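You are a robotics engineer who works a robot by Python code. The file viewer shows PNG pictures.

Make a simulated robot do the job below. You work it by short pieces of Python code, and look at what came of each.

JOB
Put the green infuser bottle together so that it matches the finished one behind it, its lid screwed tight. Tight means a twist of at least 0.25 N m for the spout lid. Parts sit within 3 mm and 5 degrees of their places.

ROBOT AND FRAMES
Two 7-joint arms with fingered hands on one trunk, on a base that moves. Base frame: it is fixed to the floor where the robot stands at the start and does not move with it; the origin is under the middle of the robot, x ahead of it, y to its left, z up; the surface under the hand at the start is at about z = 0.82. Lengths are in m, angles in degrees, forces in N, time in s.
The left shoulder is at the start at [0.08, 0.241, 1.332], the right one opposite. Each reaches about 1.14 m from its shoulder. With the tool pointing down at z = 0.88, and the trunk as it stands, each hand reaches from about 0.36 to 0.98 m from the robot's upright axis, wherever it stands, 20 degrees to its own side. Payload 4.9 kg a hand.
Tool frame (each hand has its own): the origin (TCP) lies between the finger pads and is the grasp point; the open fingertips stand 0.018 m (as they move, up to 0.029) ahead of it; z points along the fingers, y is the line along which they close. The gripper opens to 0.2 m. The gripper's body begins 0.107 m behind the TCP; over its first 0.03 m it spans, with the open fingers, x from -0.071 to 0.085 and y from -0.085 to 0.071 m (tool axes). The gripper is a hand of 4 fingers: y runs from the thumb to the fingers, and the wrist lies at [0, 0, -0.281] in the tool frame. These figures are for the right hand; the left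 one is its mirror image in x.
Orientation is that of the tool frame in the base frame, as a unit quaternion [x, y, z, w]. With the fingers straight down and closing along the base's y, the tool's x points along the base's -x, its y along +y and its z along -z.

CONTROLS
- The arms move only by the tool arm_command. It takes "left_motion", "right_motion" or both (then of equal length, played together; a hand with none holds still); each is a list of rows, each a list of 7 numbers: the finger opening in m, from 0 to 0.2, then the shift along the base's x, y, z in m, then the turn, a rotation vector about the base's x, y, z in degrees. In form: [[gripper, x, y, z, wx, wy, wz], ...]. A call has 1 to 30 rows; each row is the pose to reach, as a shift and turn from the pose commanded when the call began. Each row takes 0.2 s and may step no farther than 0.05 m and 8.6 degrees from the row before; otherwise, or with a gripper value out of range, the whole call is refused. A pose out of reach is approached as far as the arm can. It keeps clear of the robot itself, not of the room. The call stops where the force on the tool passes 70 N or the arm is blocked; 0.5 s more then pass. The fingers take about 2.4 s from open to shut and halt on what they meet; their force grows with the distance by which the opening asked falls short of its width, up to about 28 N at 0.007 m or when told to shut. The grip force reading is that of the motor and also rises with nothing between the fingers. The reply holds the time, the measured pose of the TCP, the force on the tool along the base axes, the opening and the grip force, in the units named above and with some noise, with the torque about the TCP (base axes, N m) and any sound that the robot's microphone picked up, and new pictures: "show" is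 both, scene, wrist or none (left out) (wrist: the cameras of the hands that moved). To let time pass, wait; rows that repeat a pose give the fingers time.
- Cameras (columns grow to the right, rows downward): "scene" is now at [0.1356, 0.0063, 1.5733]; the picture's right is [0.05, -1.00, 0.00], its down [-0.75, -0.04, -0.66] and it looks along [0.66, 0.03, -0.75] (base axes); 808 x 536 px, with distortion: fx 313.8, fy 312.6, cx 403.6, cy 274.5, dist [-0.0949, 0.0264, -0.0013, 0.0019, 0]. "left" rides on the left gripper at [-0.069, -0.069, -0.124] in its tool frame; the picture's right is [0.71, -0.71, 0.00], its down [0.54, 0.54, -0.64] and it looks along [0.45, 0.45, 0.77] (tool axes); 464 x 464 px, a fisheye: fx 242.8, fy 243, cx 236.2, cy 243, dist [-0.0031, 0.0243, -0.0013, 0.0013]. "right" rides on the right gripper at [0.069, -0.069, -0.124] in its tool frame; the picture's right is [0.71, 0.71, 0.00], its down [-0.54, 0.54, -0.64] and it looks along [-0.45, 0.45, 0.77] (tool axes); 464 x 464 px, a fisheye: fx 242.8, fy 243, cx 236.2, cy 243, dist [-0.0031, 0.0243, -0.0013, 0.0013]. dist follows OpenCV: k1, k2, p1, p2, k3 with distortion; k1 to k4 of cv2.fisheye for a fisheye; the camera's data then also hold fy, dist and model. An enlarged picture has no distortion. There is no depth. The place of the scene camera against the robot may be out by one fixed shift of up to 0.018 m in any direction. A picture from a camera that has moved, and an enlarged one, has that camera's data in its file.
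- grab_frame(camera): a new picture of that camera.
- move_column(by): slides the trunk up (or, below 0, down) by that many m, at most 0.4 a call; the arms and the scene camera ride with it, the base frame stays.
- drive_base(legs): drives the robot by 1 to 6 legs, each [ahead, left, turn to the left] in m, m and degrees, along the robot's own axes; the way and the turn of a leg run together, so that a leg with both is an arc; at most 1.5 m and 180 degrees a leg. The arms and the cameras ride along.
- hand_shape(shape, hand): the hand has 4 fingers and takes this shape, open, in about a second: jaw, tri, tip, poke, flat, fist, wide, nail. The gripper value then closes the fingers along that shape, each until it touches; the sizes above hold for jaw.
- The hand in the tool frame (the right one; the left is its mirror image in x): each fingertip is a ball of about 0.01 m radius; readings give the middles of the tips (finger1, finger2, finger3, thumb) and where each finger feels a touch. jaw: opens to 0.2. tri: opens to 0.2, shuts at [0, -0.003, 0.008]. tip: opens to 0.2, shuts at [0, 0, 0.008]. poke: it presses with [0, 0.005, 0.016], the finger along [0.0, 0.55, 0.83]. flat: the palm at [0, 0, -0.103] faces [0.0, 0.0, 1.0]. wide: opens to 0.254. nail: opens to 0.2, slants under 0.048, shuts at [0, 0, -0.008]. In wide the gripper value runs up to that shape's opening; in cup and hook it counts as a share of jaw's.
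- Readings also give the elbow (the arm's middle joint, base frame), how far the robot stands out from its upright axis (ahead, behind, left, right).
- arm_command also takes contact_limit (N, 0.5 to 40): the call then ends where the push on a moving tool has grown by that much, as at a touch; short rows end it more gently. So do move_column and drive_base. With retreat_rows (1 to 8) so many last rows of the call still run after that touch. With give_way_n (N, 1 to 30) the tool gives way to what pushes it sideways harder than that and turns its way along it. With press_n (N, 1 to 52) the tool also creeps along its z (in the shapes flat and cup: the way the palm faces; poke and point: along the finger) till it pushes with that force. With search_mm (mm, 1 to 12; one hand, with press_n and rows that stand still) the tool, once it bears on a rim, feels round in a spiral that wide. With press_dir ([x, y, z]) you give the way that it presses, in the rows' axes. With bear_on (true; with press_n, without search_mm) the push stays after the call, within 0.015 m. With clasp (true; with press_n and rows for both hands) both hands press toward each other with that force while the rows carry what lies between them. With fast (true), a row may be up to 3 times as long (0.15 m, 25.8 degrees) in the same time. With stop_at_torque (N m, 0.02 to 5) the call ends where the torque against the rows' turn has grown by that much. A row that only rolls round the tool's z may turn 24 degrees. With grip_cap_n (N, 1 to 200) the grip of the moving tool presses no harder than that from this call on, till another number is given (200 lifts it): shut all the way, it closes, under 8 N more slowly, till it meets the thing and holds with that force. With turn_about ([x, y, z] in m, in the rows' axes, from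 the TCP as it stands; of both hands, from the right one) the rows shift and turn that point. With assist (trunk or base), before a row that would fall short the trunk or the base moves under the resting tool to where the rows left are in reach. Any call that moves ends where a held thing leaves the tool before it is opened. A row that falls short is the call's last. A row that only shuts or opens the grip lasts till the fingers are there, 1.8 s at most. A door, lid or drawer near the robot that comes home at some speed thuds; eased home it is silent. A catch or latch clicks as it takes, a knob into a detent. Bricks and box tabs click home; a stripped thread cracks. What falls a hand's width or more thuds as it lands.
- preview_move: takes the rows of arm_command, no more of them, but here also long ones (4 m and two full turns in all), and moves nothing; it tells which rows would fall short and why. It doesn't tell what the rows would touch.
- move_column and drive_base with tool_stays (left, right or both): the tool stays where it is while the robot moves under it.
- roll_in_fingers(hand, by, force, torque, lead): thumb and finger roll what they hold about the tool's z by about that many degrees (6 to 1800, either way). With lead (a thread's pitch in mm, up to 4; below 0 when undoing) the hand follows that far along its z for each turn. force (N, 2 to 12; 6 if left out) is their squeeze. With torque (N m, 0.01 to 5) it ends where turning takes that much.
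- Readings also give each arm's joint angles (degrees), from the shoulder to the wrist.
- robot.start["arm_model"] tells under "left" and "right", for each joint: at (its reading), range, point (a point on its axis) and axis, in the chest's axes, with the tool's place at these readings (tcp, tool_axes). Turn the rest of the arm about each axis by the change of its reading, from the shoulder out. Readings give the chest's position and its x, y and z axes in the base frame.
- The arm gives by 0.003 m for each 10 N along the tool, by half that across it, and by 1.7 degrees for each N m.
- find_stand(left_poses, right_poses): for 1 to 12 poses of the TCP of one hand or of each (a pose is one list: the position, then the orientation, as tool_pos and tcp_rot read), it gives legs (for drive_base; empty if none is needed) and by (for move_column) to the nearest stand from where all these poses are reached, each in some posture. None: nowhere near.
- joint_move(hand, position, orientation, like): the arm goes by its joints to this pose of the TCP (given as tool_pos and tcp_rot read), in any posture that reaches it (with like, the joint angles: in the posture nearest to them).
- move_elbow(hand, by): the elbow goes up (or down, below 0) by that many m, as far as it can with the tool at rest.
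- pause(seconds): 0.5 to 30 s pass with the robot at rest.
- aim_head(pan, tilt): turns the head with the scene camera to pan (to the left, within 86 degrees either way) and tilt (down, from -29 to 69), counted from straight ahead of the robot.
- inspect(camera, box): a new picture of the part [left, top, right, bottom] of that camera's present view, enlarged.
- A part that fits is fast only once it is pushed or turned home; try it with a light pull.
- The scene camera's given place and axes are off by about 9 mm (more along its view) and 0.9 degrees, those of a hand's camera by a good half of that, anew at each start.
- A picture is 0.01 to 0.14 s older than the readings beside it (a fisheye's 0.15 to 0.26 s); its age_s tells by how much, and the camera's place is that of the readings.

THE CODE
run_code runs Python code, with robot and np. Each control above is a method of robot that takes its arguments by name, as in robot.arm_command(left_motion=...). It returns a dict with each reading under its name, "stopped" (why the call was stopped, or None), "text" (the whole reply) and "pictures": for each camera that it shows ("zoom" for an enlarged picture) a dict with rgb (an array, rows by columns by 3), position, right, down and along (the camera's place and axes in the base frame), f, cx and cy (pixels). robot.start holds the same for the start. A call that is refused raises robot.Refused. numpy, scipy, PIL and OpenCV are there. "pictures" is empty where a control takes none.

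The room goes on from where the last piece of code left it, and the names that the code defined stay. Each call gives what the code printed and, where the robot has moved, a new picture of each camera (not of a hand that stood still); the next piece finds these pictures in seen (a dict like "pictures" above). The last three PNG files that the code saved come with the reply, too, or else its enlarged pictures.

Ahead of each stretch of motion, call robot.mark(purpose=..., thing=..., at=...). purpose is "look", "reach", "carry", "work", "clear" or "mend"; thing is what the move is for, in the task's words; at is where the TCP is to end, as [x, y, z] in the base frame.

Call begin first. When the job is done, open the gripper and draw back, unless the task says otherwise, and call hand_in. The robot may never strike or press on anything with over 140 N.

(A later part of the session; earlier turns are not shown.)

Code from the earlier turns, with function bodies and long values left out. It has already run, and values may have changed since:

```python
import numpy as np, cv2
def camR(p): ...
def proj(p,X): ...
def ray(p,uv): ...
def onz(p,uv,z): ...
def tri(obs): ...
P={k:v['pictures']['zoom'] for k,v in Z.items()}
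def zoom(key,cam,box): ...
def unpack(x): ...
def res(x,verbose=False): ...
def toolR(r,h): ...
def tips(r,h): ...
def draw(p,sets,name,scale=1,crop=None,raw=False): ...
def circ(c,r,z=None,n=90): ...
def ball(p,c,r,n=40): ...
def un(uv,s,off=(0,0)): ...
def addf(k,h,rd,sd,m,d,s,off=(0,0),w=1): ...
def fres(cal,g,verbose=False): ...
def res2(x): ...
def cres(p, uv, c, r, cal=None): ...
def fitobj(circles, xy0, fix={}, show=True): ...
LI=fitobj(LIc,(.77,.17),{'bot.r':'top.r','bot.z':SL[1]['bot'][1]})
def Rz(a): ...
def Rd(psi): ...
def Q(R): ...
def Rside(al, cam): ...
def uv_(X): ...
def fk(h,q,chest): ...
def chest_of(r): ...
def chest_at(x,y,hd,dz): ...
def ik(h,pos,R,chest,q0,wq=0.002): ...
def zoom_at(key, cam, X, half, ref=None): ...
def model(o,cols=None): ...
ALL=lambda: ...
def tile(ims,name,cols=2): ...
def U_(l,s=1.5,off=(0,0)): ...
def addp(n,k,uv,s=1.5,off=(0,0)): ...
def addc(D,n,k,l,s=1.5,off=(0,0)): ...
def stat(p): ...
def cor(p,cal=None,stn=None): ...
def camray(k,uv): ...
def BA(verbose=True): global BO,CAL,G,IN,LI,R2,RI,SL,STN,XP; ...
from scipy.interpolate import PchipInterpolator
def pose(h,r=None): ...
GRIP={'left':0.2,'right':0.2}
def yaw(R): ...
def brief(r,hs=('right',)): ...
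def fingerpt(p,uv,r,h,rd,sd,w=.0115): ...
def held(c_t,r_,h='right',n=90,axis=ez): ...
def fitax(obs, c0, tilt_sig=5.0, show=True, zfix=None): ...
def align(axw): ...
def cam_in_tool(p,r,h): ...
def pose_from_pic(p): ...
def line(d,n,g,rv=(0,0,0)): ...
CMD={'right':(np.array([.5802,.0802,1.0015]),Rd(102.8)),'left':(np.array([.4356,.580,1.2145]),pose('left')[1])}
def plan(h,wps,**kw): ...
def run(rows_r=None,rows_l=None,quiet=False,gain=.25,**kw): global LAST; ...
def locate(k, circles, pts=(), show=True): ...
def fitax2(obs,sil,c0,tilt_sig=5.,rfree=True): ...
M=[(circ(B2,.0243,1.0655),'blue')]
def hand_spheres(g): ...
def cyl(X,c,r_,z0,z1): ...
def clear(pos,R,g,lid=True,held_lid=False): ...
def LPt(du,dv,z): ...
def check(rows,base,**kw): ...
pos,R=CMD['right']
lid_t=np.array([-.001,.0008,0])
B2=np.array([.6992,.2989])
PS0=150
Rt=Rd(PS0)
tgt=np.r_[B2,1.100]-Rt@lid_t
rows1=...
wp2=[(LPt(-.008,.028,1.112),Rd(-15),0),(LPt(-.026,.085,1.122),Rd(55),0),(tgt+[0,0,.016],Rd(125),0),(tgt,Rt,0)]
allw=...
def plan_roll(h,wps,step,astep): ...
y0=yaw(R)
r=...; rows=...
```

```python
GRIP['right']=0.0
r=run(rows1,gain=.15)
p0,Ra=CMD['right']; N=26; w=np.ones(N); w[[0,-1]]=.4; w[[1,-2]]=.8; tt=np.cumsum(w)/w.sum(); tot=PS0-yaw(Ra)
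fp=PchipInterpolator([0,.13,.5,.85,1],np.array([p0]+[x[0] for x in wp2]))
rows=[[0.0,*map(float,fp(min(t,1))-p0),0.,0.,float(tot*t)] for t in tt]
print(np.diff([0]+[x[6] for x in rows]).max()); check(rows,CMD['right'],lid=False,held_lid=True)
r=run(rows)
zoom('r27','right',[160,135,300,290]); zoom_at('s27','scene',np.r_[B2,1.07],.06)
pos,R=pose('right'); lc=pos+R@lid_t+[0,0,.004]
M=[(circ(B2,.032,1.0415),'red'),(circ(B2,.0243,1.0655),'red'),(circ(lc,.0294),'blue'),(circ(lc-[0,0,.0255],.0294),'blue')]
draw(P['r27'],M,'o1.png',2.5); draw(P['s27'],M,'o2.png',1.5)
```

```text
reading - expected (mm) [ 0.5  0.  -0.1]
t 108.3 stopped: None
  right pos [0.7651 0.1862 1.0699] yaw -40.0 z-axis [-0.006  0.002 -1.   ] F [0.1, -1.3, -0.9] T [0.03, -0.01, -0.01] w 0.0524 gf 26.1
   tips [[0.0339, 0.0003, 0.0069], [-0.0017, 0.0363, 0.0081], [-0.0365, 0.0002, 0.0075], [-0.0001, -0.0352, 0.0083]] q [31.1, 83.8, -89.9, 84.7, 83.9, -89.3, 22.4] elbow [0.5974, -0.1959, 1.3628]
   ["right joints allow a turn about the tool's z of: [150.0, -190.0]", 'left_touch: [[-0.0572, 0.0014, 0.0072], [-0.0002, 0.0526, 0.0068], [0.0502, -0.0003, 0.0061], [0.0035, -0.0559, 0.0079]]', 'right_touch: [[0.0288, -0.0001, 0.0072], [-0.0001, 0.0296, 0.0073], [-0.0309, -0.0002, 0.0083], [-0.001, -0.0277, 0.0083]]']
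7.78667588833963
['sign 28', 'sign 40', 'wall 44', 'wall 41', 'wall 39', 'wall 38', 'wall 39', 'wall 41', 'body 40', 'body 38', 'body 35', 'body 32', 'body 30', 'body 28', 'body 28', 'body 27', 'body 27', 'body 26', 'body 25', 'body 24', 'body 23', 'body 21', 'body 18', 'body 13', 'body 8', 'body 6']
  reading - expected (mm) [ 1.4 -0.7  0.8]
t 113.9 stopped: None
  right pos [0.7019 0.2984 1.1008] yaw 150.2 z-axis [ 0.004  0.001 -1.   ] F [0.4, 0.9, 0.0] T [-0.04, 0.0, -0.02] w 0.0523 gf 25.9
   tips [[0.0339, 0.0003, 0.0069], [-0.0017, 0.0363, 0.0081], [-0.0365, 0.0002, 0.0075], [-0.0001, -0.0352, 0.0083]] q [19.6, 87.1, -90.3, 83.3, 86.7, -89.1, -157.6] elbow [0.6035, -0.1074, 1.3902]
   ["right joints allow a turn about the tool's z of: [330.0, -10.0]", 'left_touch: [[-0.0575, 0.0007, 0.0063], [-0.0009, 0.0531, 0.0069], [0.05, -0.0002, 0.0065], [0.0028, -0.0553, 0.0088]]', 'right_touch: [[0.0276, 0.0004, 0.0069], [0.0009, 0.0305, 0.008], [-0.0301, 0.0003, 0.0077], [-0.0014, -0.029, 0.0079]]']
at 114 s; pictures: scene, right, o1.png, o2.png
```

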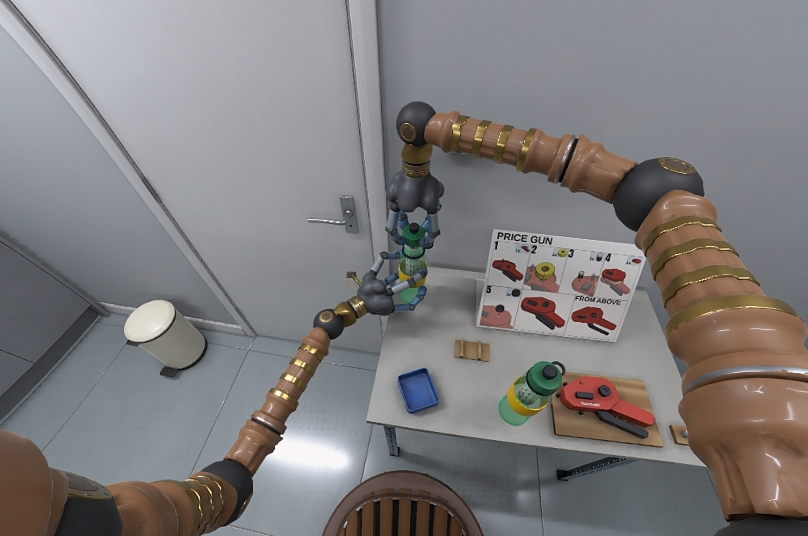

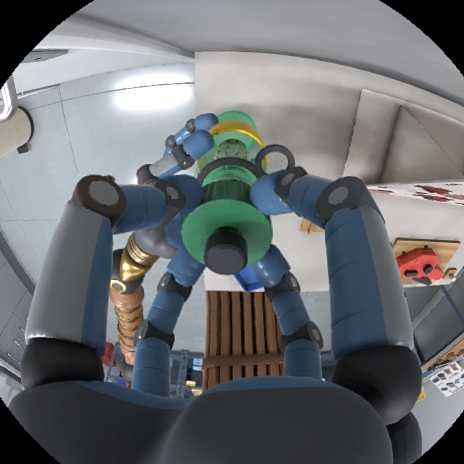

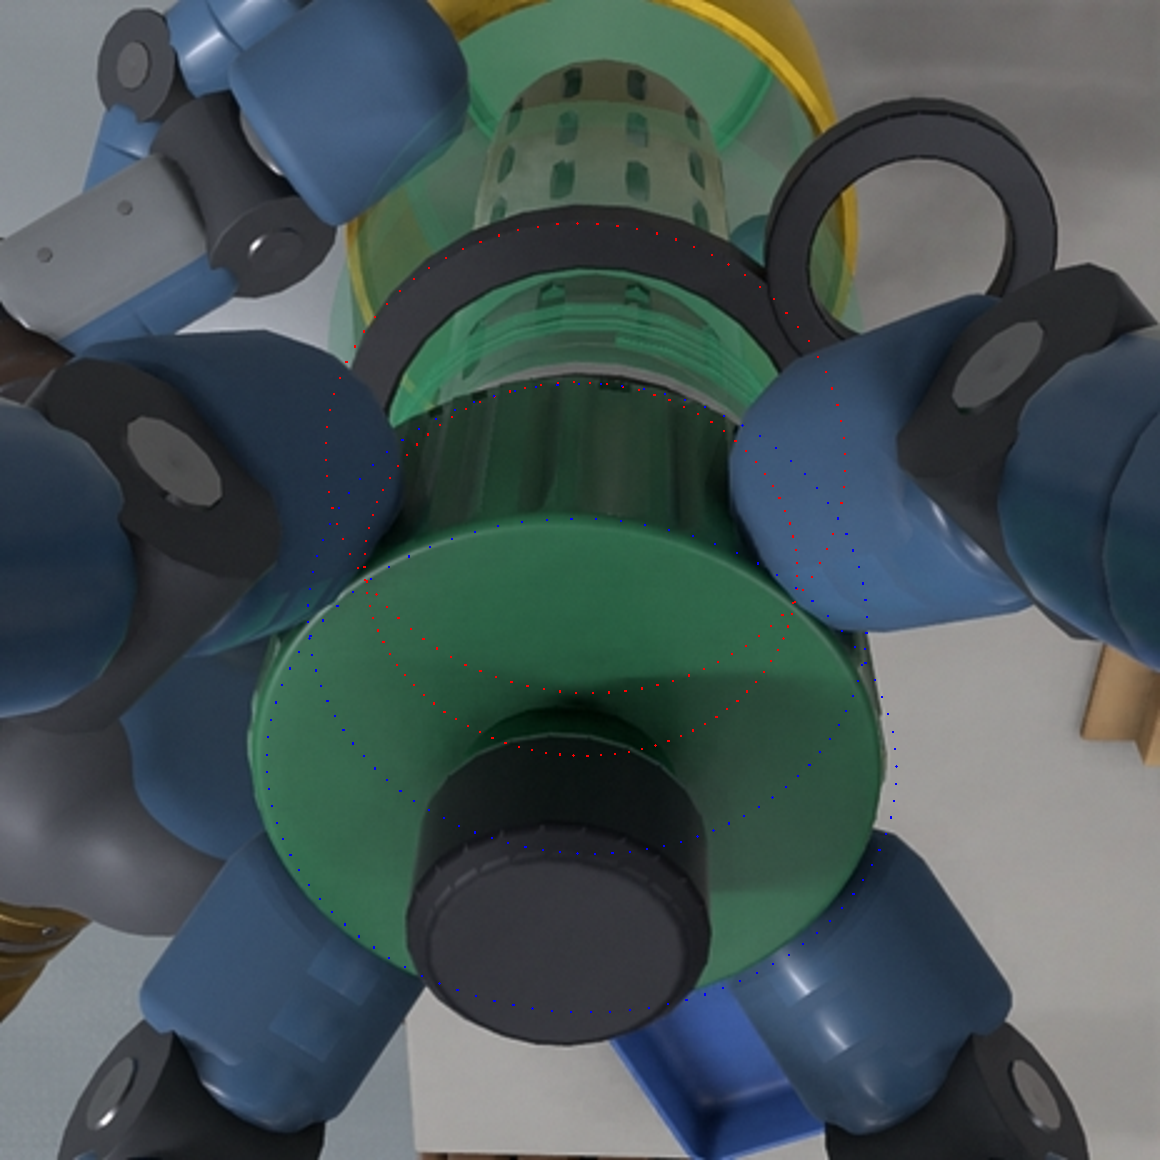

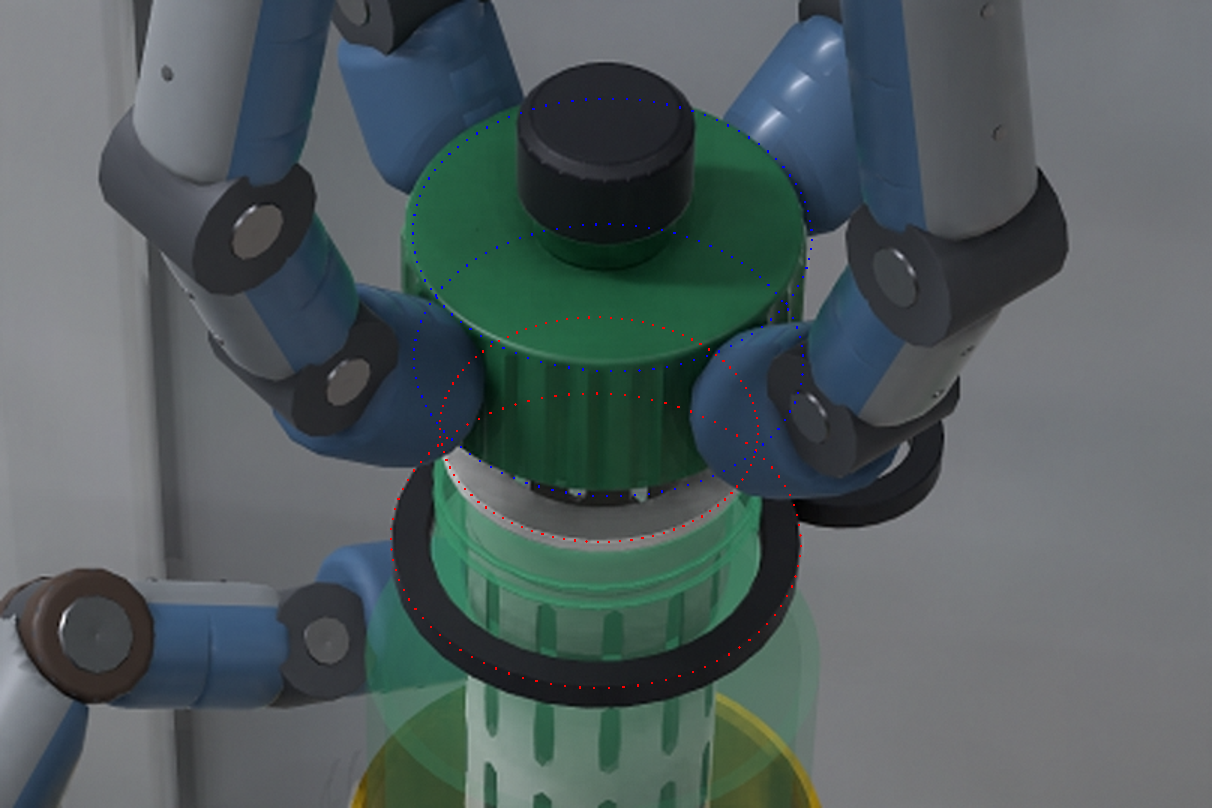

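```python
c,ax=fitax2([('r27',U_([(250,745),(884,760),(565,514),(340,920),(790,940),(360,581),(770,578)],2.5),.0294,0),('r27',U_([(575,375)],2.5),.0296,-.026),
  ('s27',U_([(404,230),(806,235),(610,366),(500,114),(715,115),(480,336),(730,340)]),.0294,0),('s27',U_([(610,492),(500,470)]),.0296,-.026)],[],lc,tilt_sig=2)
cb,axb=fitax2([('r27',U_([(590,269),(397,390),(780,372),(470,299),(700,297)],2.5),.0264,-.0215),('r27',U_([(590,205),(420,265)],2.5),.032,-.0257),('r27',U_([(580,361)],2.5),.0243,0),
  ('s27',U_([(600,658),(431,540),(762,545)]),.0264,-.0215),('s27',U_([(391,535),(801,540)]),.032,-.0215),('s27',U_([(600,706)]),.032,-.0257),('s27',U_([(600,541),(480,498),(715,503)]),.0243,.0023)],
  [('s27',U_([(366,650),(820,660)]),.0363)],np.r_[B2,1.063],tilt_sig=.3)
print('lid bottom - neck top (mm)',(c-ax*.027-cb)*1000); print('lid in tool',R.T@(c-pos),R.T@ax)
```

```text
centre [0.701  0.2995 1.1052] axis [-0.0133  0.0008  0.9999] tilt 0.76 dr -0.00 [[0.3, -0.2, 0.1, -0.5, -0.2, -0.6, -0.2], [-0.2], [0.3, 0.2, -0.2, -0.4, -0.0, 0.0, 0.3], [-0.3, -0.4]]
centre [0.6998 0.2988 1.063 ] axis [ 0.0038 -0.0011  1.    ] tilt 0.23 dr -0.02 [[-0.1, -1.1, 0.4, -0.1, 0.2], [0.0, -0.4], [0.5], [-0.1, -0.4, -0.7], [0.3, -0.2], [0.3], [0.2, -0.1, -0.5], [0.1, -0.1]]
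lid bottom - neck top (mm) [ 1.557   0.6298 15.2101]
lid in tool [-0.0013 -0.0005 -0.0044] [-0.0086  0.003  -1.    ]
at 114 s; pictures: none, as the robot has not moved
```

```python
dd=np.array([-.0013,-.0006])
rows=[[0.0,dd[0]*.7,dd[1]*.7,-.002,0,.15,0]]+[[0.0,dd[0],dd[1],-.002-.036*(i+1)/12,0,.3,0] for i in range(12)]
r=run(rows,contact_limit=4)
zoom('r28','right',[160,135,300,290]); zoom_at('s28','scene',np.r_[B2,1.07],.06)
M=[(circ(B2,.032,1.0415),'red')]
draw(P['r28'],M,'o1.png',2.5); draw(P['s28'],M,'o2.png',1.5)
```

```text
t 116.8 stopped: stopped in row 12 (right hand): the force on the tool changed by as much as was asked; the commanded pose now lies on the row's line, as far along as the tool got
  right pos [0.7015 0.2984 1.0715] yaw 150.1 z-axis [-0.002 -0.001 -1.   ] F [1.1, -0.2, 0.4] T [0.03, -0.05, 0.01] w 0.0523 gf 26.0
   tips [[0.0339, 0.0003, 0.0069], [-0.0004, 0.0358, 0.0076], [-0.0365, 0.0002, 0.0075], [-0.0001, -0.0352, 0.0083]] q [19.3, 85.8, -92.5, 82.6, 86.1, -87.0, -157.8] elbow [0.6016, -0.1041, 1.3784]
   ["right joints allow a turn about the tool's z of: [330.0, -10.0]", "stopped in row 12 (right hand): the force on the tool changed by as much as was asked; the commanded pose now lies on the row's line, as far along as the tool got", 'left_touch: [[-0.0569, 0.001, 0.0085], [-0.0015, 0.0524, 0.0067], [0.0501, 0.0001, 0.0059], [0.003, -0.0551, 0.0075]]', 'right_touch: [[0.0278, 0.0013, 0.0067], [0.0014, 0.0302, 0.0077], [-0.0302, -0.0001, 0.0083], [-0.0018, -0.028, 0.0083]]']
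at 117 s; pictures: scene, right, o1.png, o2.png
```

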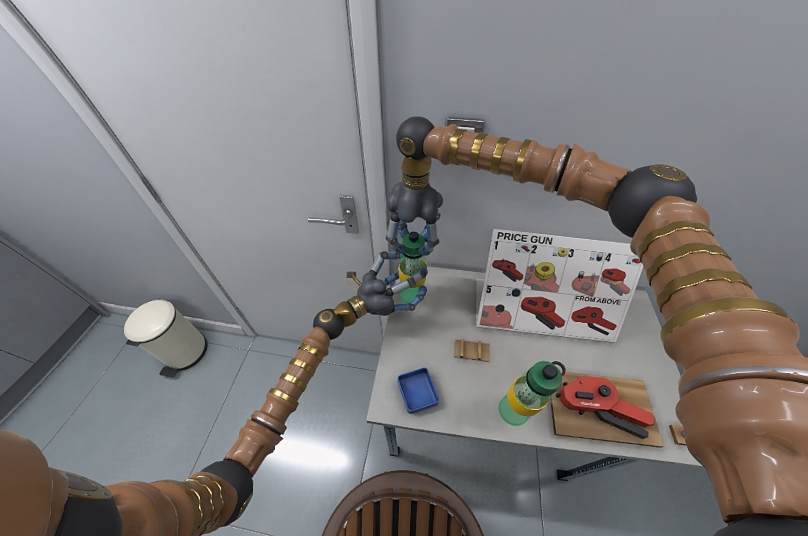

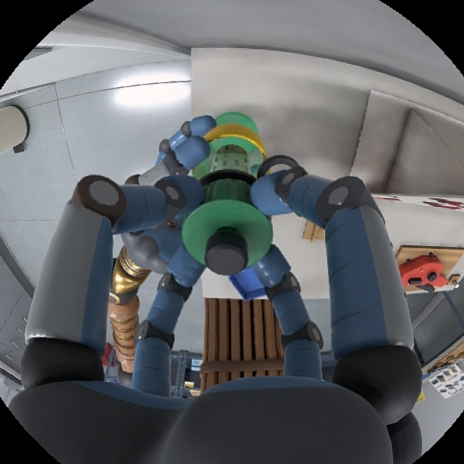

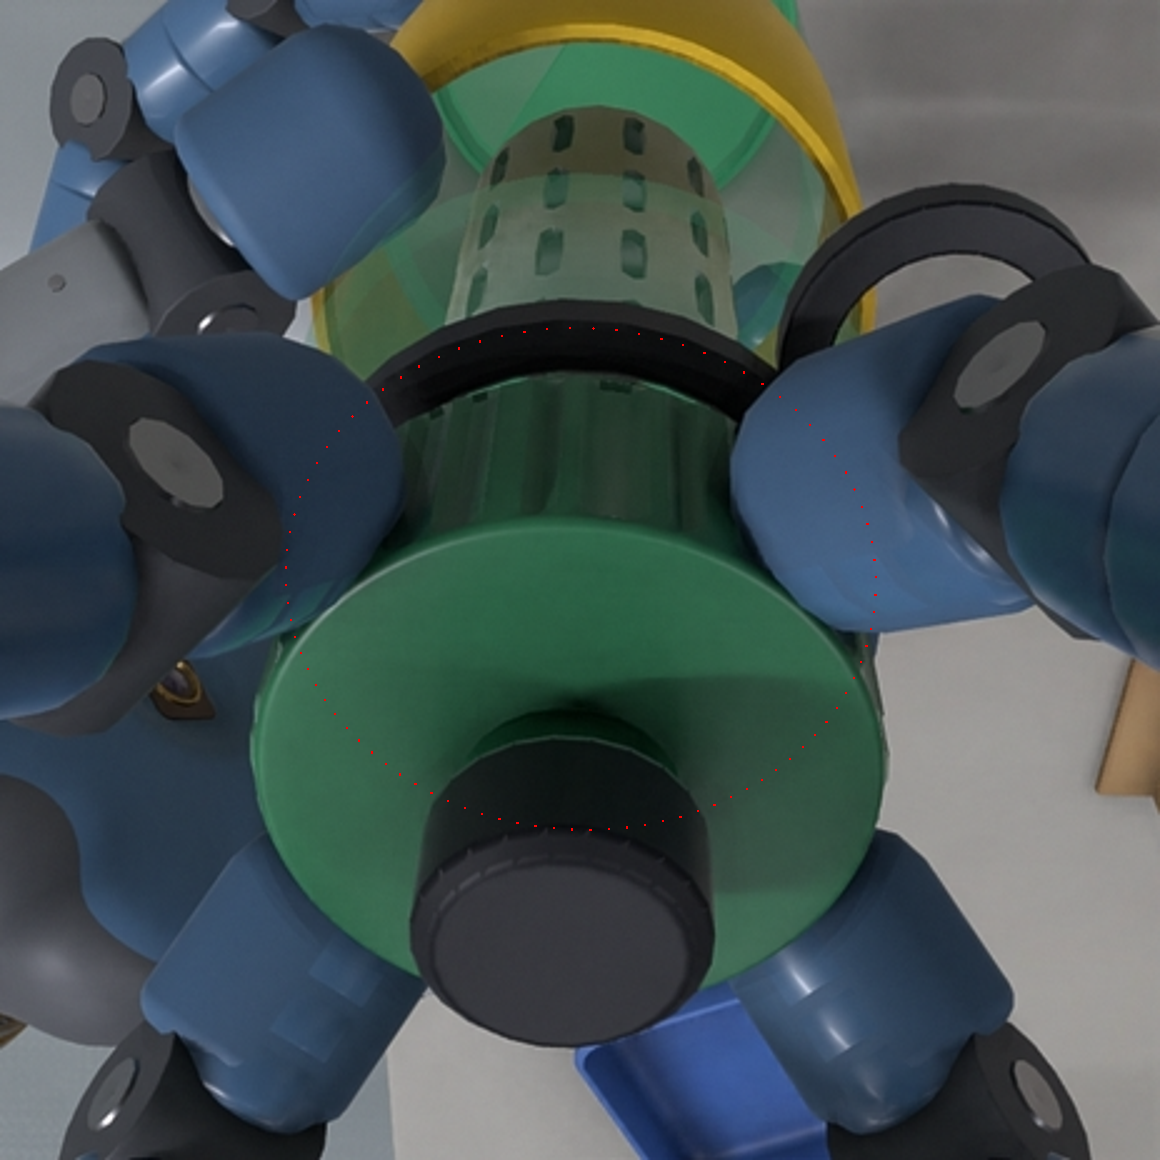

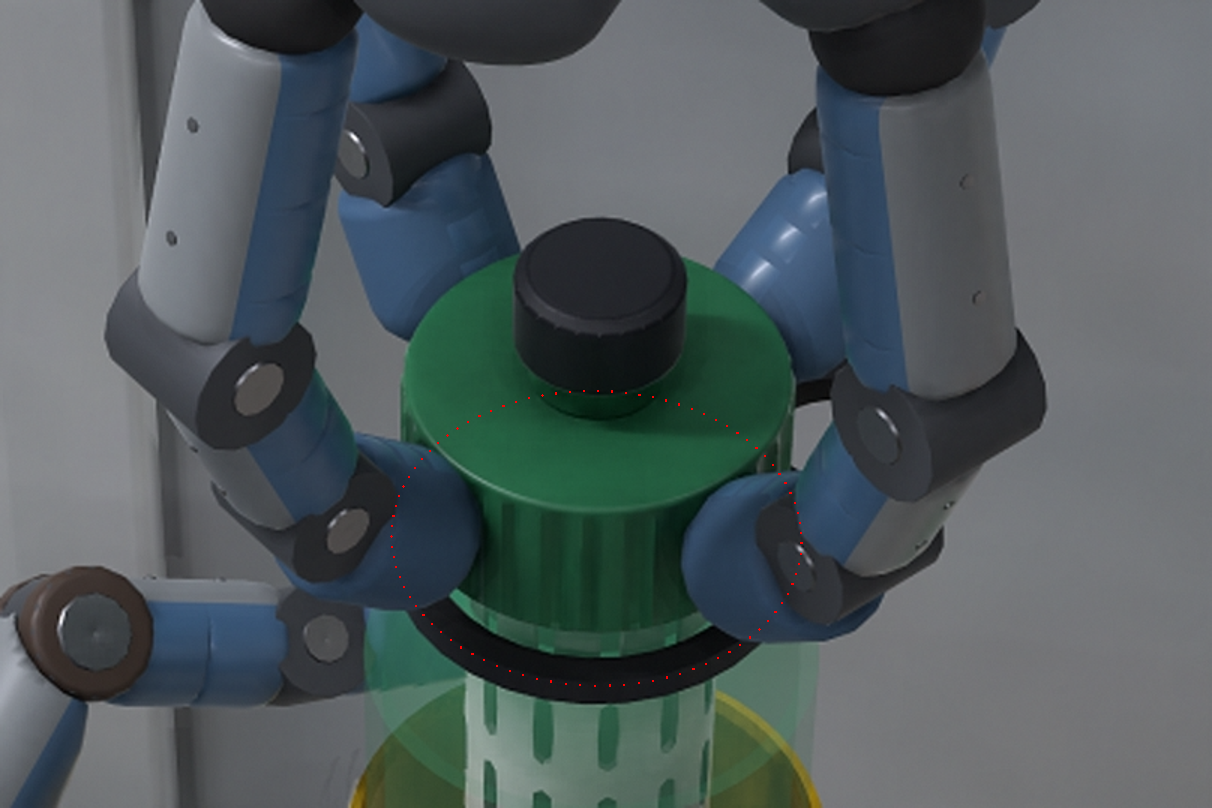

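```python
pos,R=pose('right')
robot.mark(purpose='work',thing='spout lid',at=[float(pos[0]),float(pos[1]),1.066])
N=30; w=np.ones(N); w[[0,-1]]=.5; tt=np.cumsum(w)/w.sum()
rows=[[0.0,0,0,0,0,0,float(-320*t)] for t in tt]
print(robot.preview_move(right_motion=rows)['text'])
ta=[float(a) for a in R@np.array([-.001,.0007,0])]
try: r=run(rows,press_n=5,stop_at_torque=.15,turn_about=ta)
except robot.Refused as e:
    print('refused',e); r=run(rows,press_n=5,stop_at_torque=.15)
brief(r,('left',))
zoom('r29','right',[160,135,300,290]); zoom_at('s29','scene',np.r_[B2,1.07],.06)
draw(P['r29'],M,'o1.png',2); draw(P['s29'],M,'o2.png',1.5)
```

```text
every row is in reach
right fingertips at the last pose, as now bent (base frame): [[0.733, 0.305, 1.063], [0.706, 0.264, 1.063], [0.664, 0.293, 1.063], [0.694, 0.333, 1.062]]
t 123.3 stopped: None
  right pos [0.7001 0.2997 1.0678] yaw -169.8 z-axis [-0.004  0.002 -1.   ] F [0.4, -1.6, 2.8] T [0.04, -0.05, 0.03] w 0.0521 gf 26.2
   tips [[0.0339, 0.0003, 0.0069], [-0.0004, 0.0358, 0.0076], [-0.0365, 0.0002, 0.0075], [-0.0001, -0.0352, 0.0083]] q [11.8, 59.5, -56.4, 82.5, 52.0, -113.8, 151.7] elbow [0.5436, -0.0614, 1.2073]
   ["right joints allow a turn about the tool's z of: [20.0, -330.0]", 'left_touch: [[-0.0575, 0.0008, 0.0079], [-0.0012, 0.0534, 0.0069], [0.0499, 0.0001, 0.0061], [0.0035, -0.0552, 0.0087]]', 'right_touch: [[0.0281, 0.001, 0.0072], [0.0015, 0.0294, 0.0081], [-0.0296, 0.0004, 0.0077], [-0.0004, -0.0287, 0.0073]]']
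t 123.3 stopped: None
  left pos [0.6938 0.3    0.9399] yaw 60.0 z-axis [ 0.865 -0.501 -0.002] F [-0.5, 1.9, -0.6] T [-0.06, -0.04, -0.02] w 0.099 gf 20.2
   tips [[-0.0609, -0.0014, 0.0067], [0.0024, 0.0561, 0.0068], [0.0523, 0.003, 0.0063], [-0.0002, -0.0591, 0.007]] q [73.7, 14.8, -92.2, 90.8, 104.6, -30.2, 135.4] elbow [0.0335, 0.4294, 0.979]
   ["right joints allow a turn about the tool's z of: [20.0, -330.0]", 'left_touch: [[-0.0575, 0.0008, 0.0079], [-0.0012, 0.0534, 0.0069], [0.0499, 0.0001, 0.0061], [0.0035, -0.0552, 0.0087]]', 'right_touch: [[0.0281, 0.001, 0.0072], [0.0015, 0.0294, 0.0081], [-0.0296, 0.0004, 0.0077], [-0.0004, -0.0287, 0.0073]]']
at 123 s; pictures: scene, right, o1.png, o2.png
```

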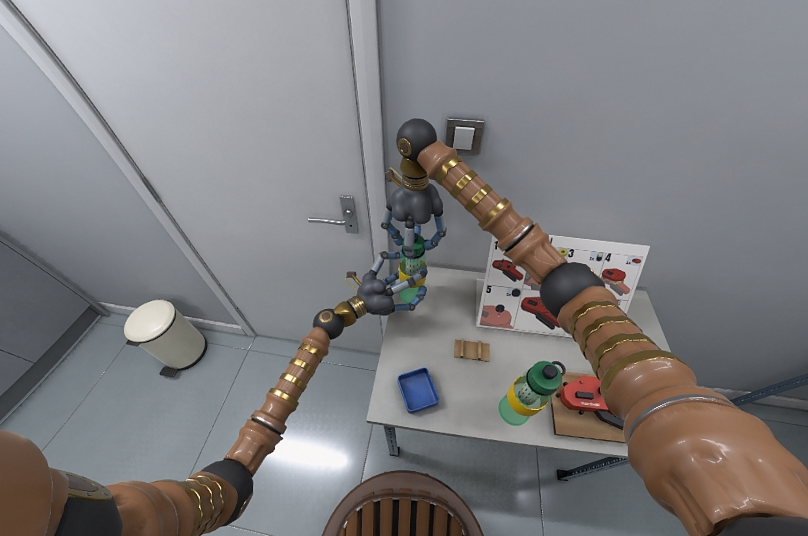

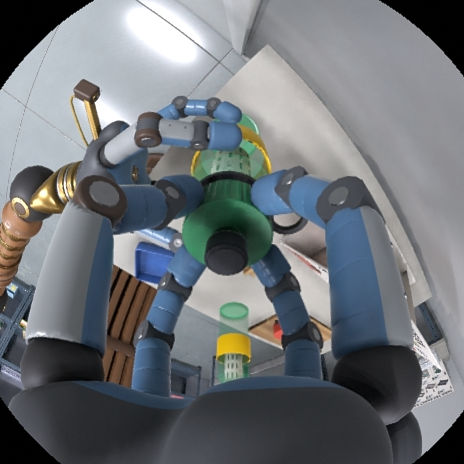

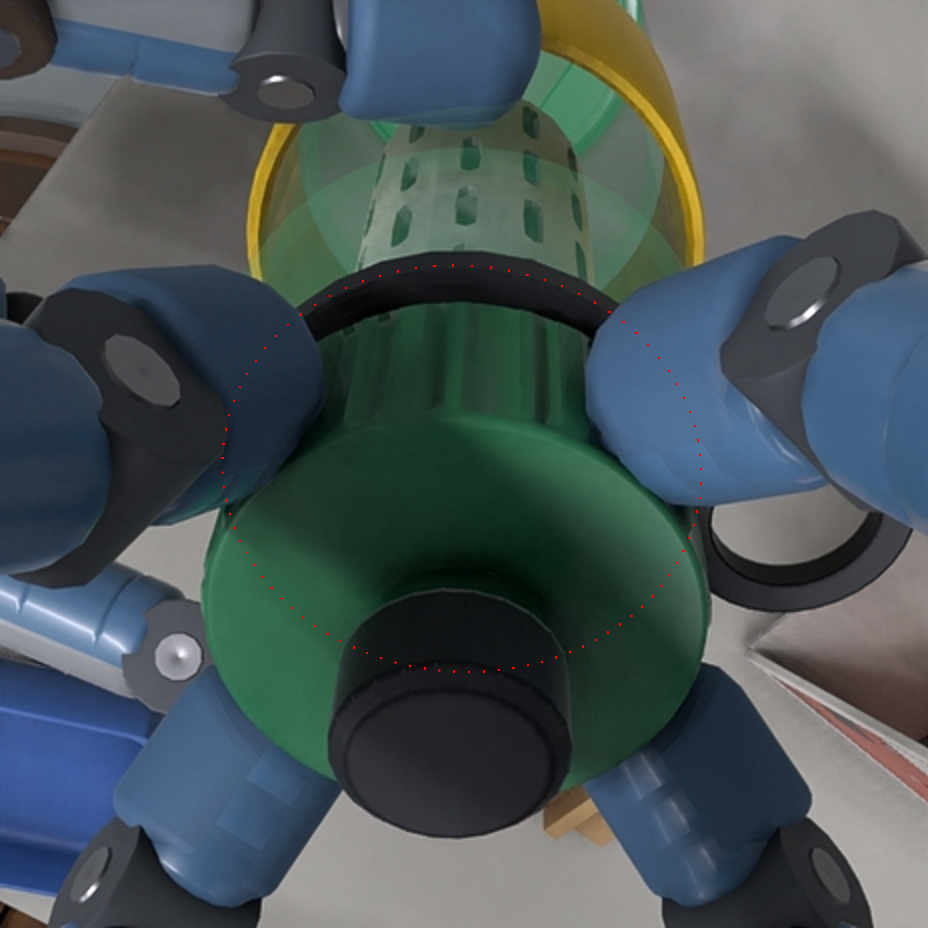

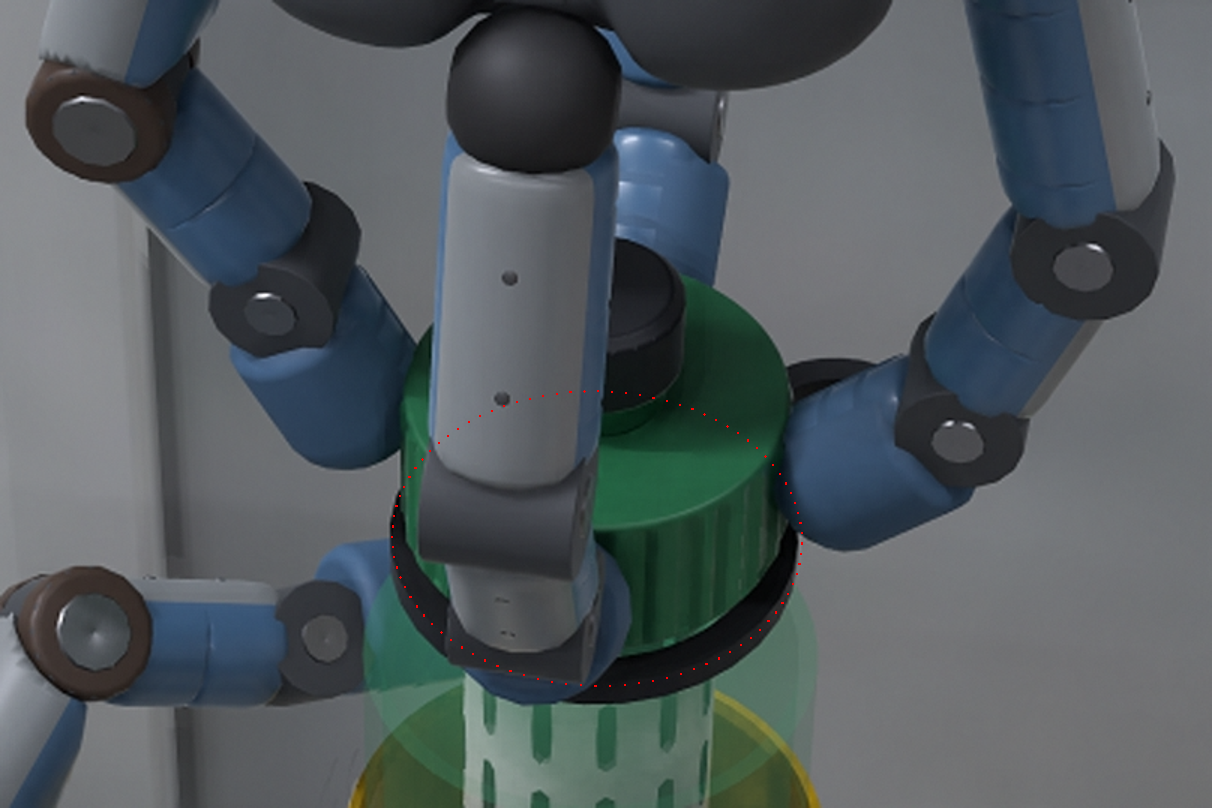

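```python
pos,R=pose('right')
robot.mark(purpose='work',thing='spout lid',at=[float(pos[0]),float(pos[1]),1.066])
N=15; w=np.ones(N); w[[0,-1]]=.4; tt=np.cumsum(w)/w.sum()
rows=[[.074,0,0,0,0,0,0]]+[[.074,0,0,0,0,0,float(300*t)] for t in tt]
print(robot.preview_move(right_motion=rows)['text'])
r=run(rows)
zoom('r30','right',[160,135,300,290]); zoom_at('s30','scene',np.r_[B2,1.07],.06)
pos,R=pose('right')
draw(P['r30'],M,'o1.png',2); draw(P['s30'],M+[(circ(B2,.0294,1.072),'blue')],'o2.png',1.5)
```

```text
every row is in reach
right fingertips at the last pose, as now bent (base frame): [[0.722, 0.273, 1.058], [0.673, 0.276, 1.057], [0.677, 0.327, 1.057], [0.727, 0.322, 1.057]]
  reading - expected (mm) [-1.6 -1.4 -2.4]
t 128.5 stopped: None
  right pos [0.6985 0.2983 1.0654] yaw 130.6 z-axis [-0.007 -0.006 -1.   ] F [0.9, 0.0, 0.5] T [-0.01, 0.01, -0.01] w 0.0731 gf 0.0
   tips [[0.0473, -0.0001, 0.0082], [-0.0002, 0.0467, 0.0084], [-0.0469, 0.0003, 0.0084], [0.0006, -0.0466, 0.0083]] q [19.2, 85.4, -92.8, 82.4, 86.0, -86.8, -138.2] elbow [0.5983, -0.1051, 1.375]
   ["right joints allow a turn about the tool's z of: [310.0, -30.0]", 'left_touch: [[-0.0574, 0.0016, 0.0078], [-0.0014, 0.0526, 0.0064], [0.0502, 0.0002, 0.006], [0.0028, -0.0549, 0.0076]]']
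at 129 s; pictures: scene, right, o1.png, o2.png
```

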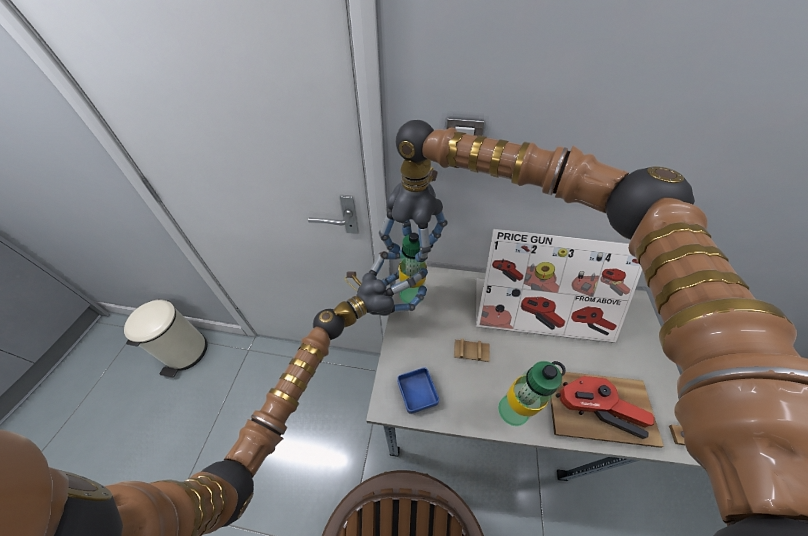

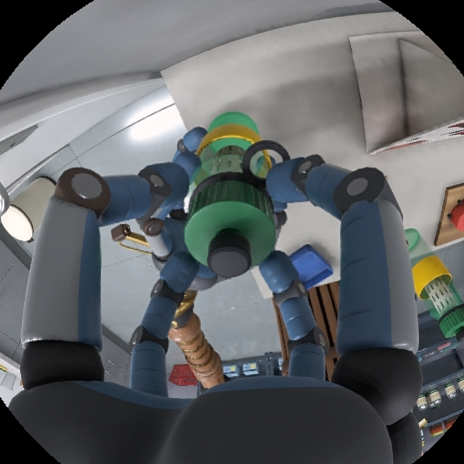

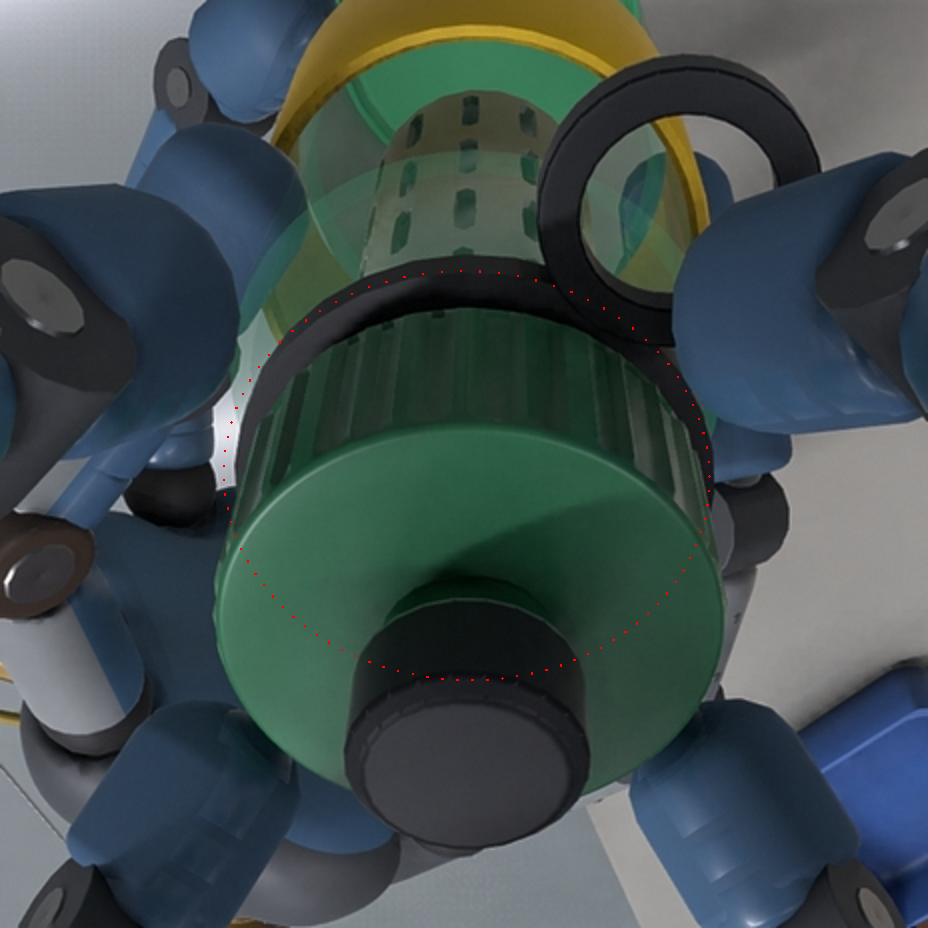

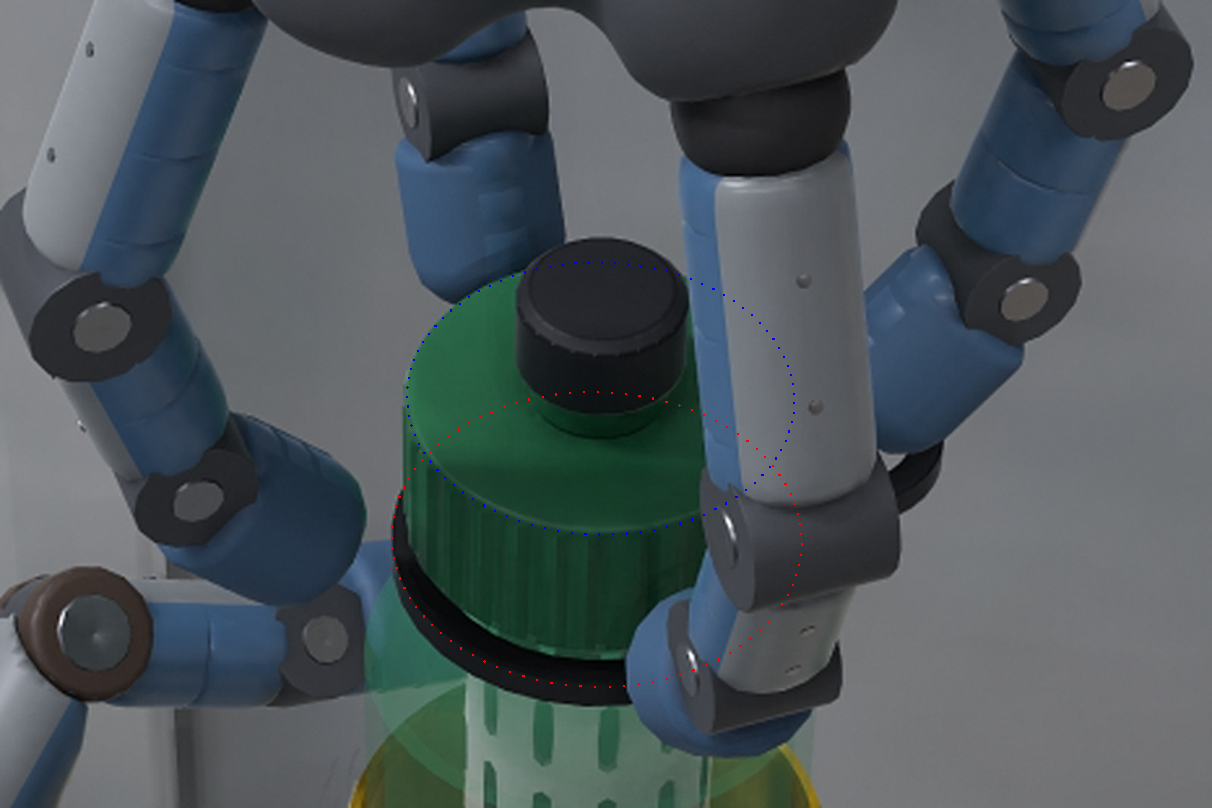

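```python
r=run([[.066,-.001,-.0013,.002,.25,-.3,0],[0.0,-.001,-.0013,.002,.25,-.3,0],[0.0,-.001,-.0013,.002,.25,-.3,0]],grip_cap_n=26)
pos,R=pose('right'); T=np.array(r['right_touch'],float); lid_t=np.array([(T[0,0]+T[2,0])/2,(T[1,1]+T[3,1])/2,0]); print(lid_t)
N=30; w=np.ones(N); w[0]=.5; tt=np.cumsum(w)/w.sum()
rows=[[0.0,0,0,0,0,0,float(-225*t)] for t in tt]
r=run(rows,press_n=4,stop_at_torque=.12,turn_about=[float(a) for a in R@lid_t])
brief(r,('left',))
zoom('r31','right',[160,135,300,290]); zoom_at('s31','scene',np.r_[B2,1.07],.06)
draw(P['r31'],M,'o1.png',2); draw(P['s31'],M+[(circ(B2,.0294,1.072),'blue')],'o2.png',1.5)
```

```text
reading - expected (mm) [ 0.2  0.2 -3.4]
t 130.2 stopped: None
  right pos [0.6993 0.2986 1.0664] yaw 129.9 z-axis [ 0.006  0.004 -1.   ] F [1.9, -0.3, -0.7] T [0.01, -0.08, -0.02] w 0.0532 gf 25.7
   tips [[0.0357, 0.001, 0.008], [-0.0006, 0.0349, 0.0068], [-0.0355, 0.0002, 0.0073], [0.0001, -0.0346, 0.0084]] q [19.8, 85.5, -92.7, 83.7, 85.4, -86.4, -137.1] elbow [0.5983, -0.111, 1.3771]
   ["right joints allow a turn about the tool's z of: [310.0, -30.0]", 'left_touch: [[-0.0569, 0.0012, 0.0083], [-0.001, 0.0528, 0.0076], [0.0494, -0.0002, 0.0052], [0.0032, -0.0551, 0.008]]', 'right_touch: [[0.0303, -0.0002, 0.0084], [-0.0001, 0.0288, 0.0067], [-0.0295, -0.0006, 0.007], [0.0002, -0.029, 0.0081]]']
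[ 0.0004 -0.0001  0.    ]
t 136.7 stopped: None
  right pos [0.6995 0.2974 1.0655] yaw -94.9 z-axis [-0.006  0.    -1.   ] F [0.0, 0.8, 4.5] T [0.06, 0.06, 0.05] w 0.0536 gf 25.9
   tips [[0.0361, 0.0008, 0.0074], [-0.0006, 0.0349, 0.0068], [-0.0355, 0.0002, 0.0073], [0.0001, -0.0346, 0.0084]] q [17.3, 68.7, -71.8, 82.8, 66.1, -104.0, 83.0] elbow [0.574, -0.0876, 1.2632]
   ["right joints allow a turn about the tool's z of: [90.0, -250.0]", 'left_touch: [[-0.0572, 0.0016, 0.008], [-0.0011, 0.053, 0.0068], [0.05, -0.0004, 0.0064], [0.0035, -0.0555, 0.0076]]', 'right_touch: [[0.0297, -0.0002, 0.0065], [-0.0002, 0.0286, 0.0069], [-0.0292, -0.0002, 0.0066], [0.0002, -0.0289, 0.0078]]']
t 136.7 stopped: None
  left pos [0.6938 0.2994 0.9399] yaw 60.0 z-axis [ 0.866 -0.501 -0.   ] F [-0.2, -0.2, -1.6] T [-0.03, 0.02, -0.02] w 0.0989 gf 19.8
   tips [[-0.0609, -0.0014, 0.0067], [0.0024, 0.0561, 0.0068], [0.0523, 0.003, 0.0063], [-0.0002, -0.0579, 0.0072]] q [73.8, 14.7, -92.2, 90.8, 104.5, -30.3, 135.3] elbow [0.0354, 0.4257, 0.981]
   ["right joints allow a turn about the tool's z of: [90.0, -250.0]", 'left_touch: [[-0.0572, 0.0016, 0.008], [-0.0011, 0.053, 0.0068], [0.05, -0.0004, 0.0064], [0.0035, -0.0555, 0.0076]]', 'right_touch: [[0.0297, -0.0002, 0.0065], [-0.0002, 0.0286, 0.0069], [-0.0292, -0.0002, 0.0066], [0.0002, -0.0289, 0.0078]]']
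at 137 s; pictures: scene, right, o1.png, o2.png
```

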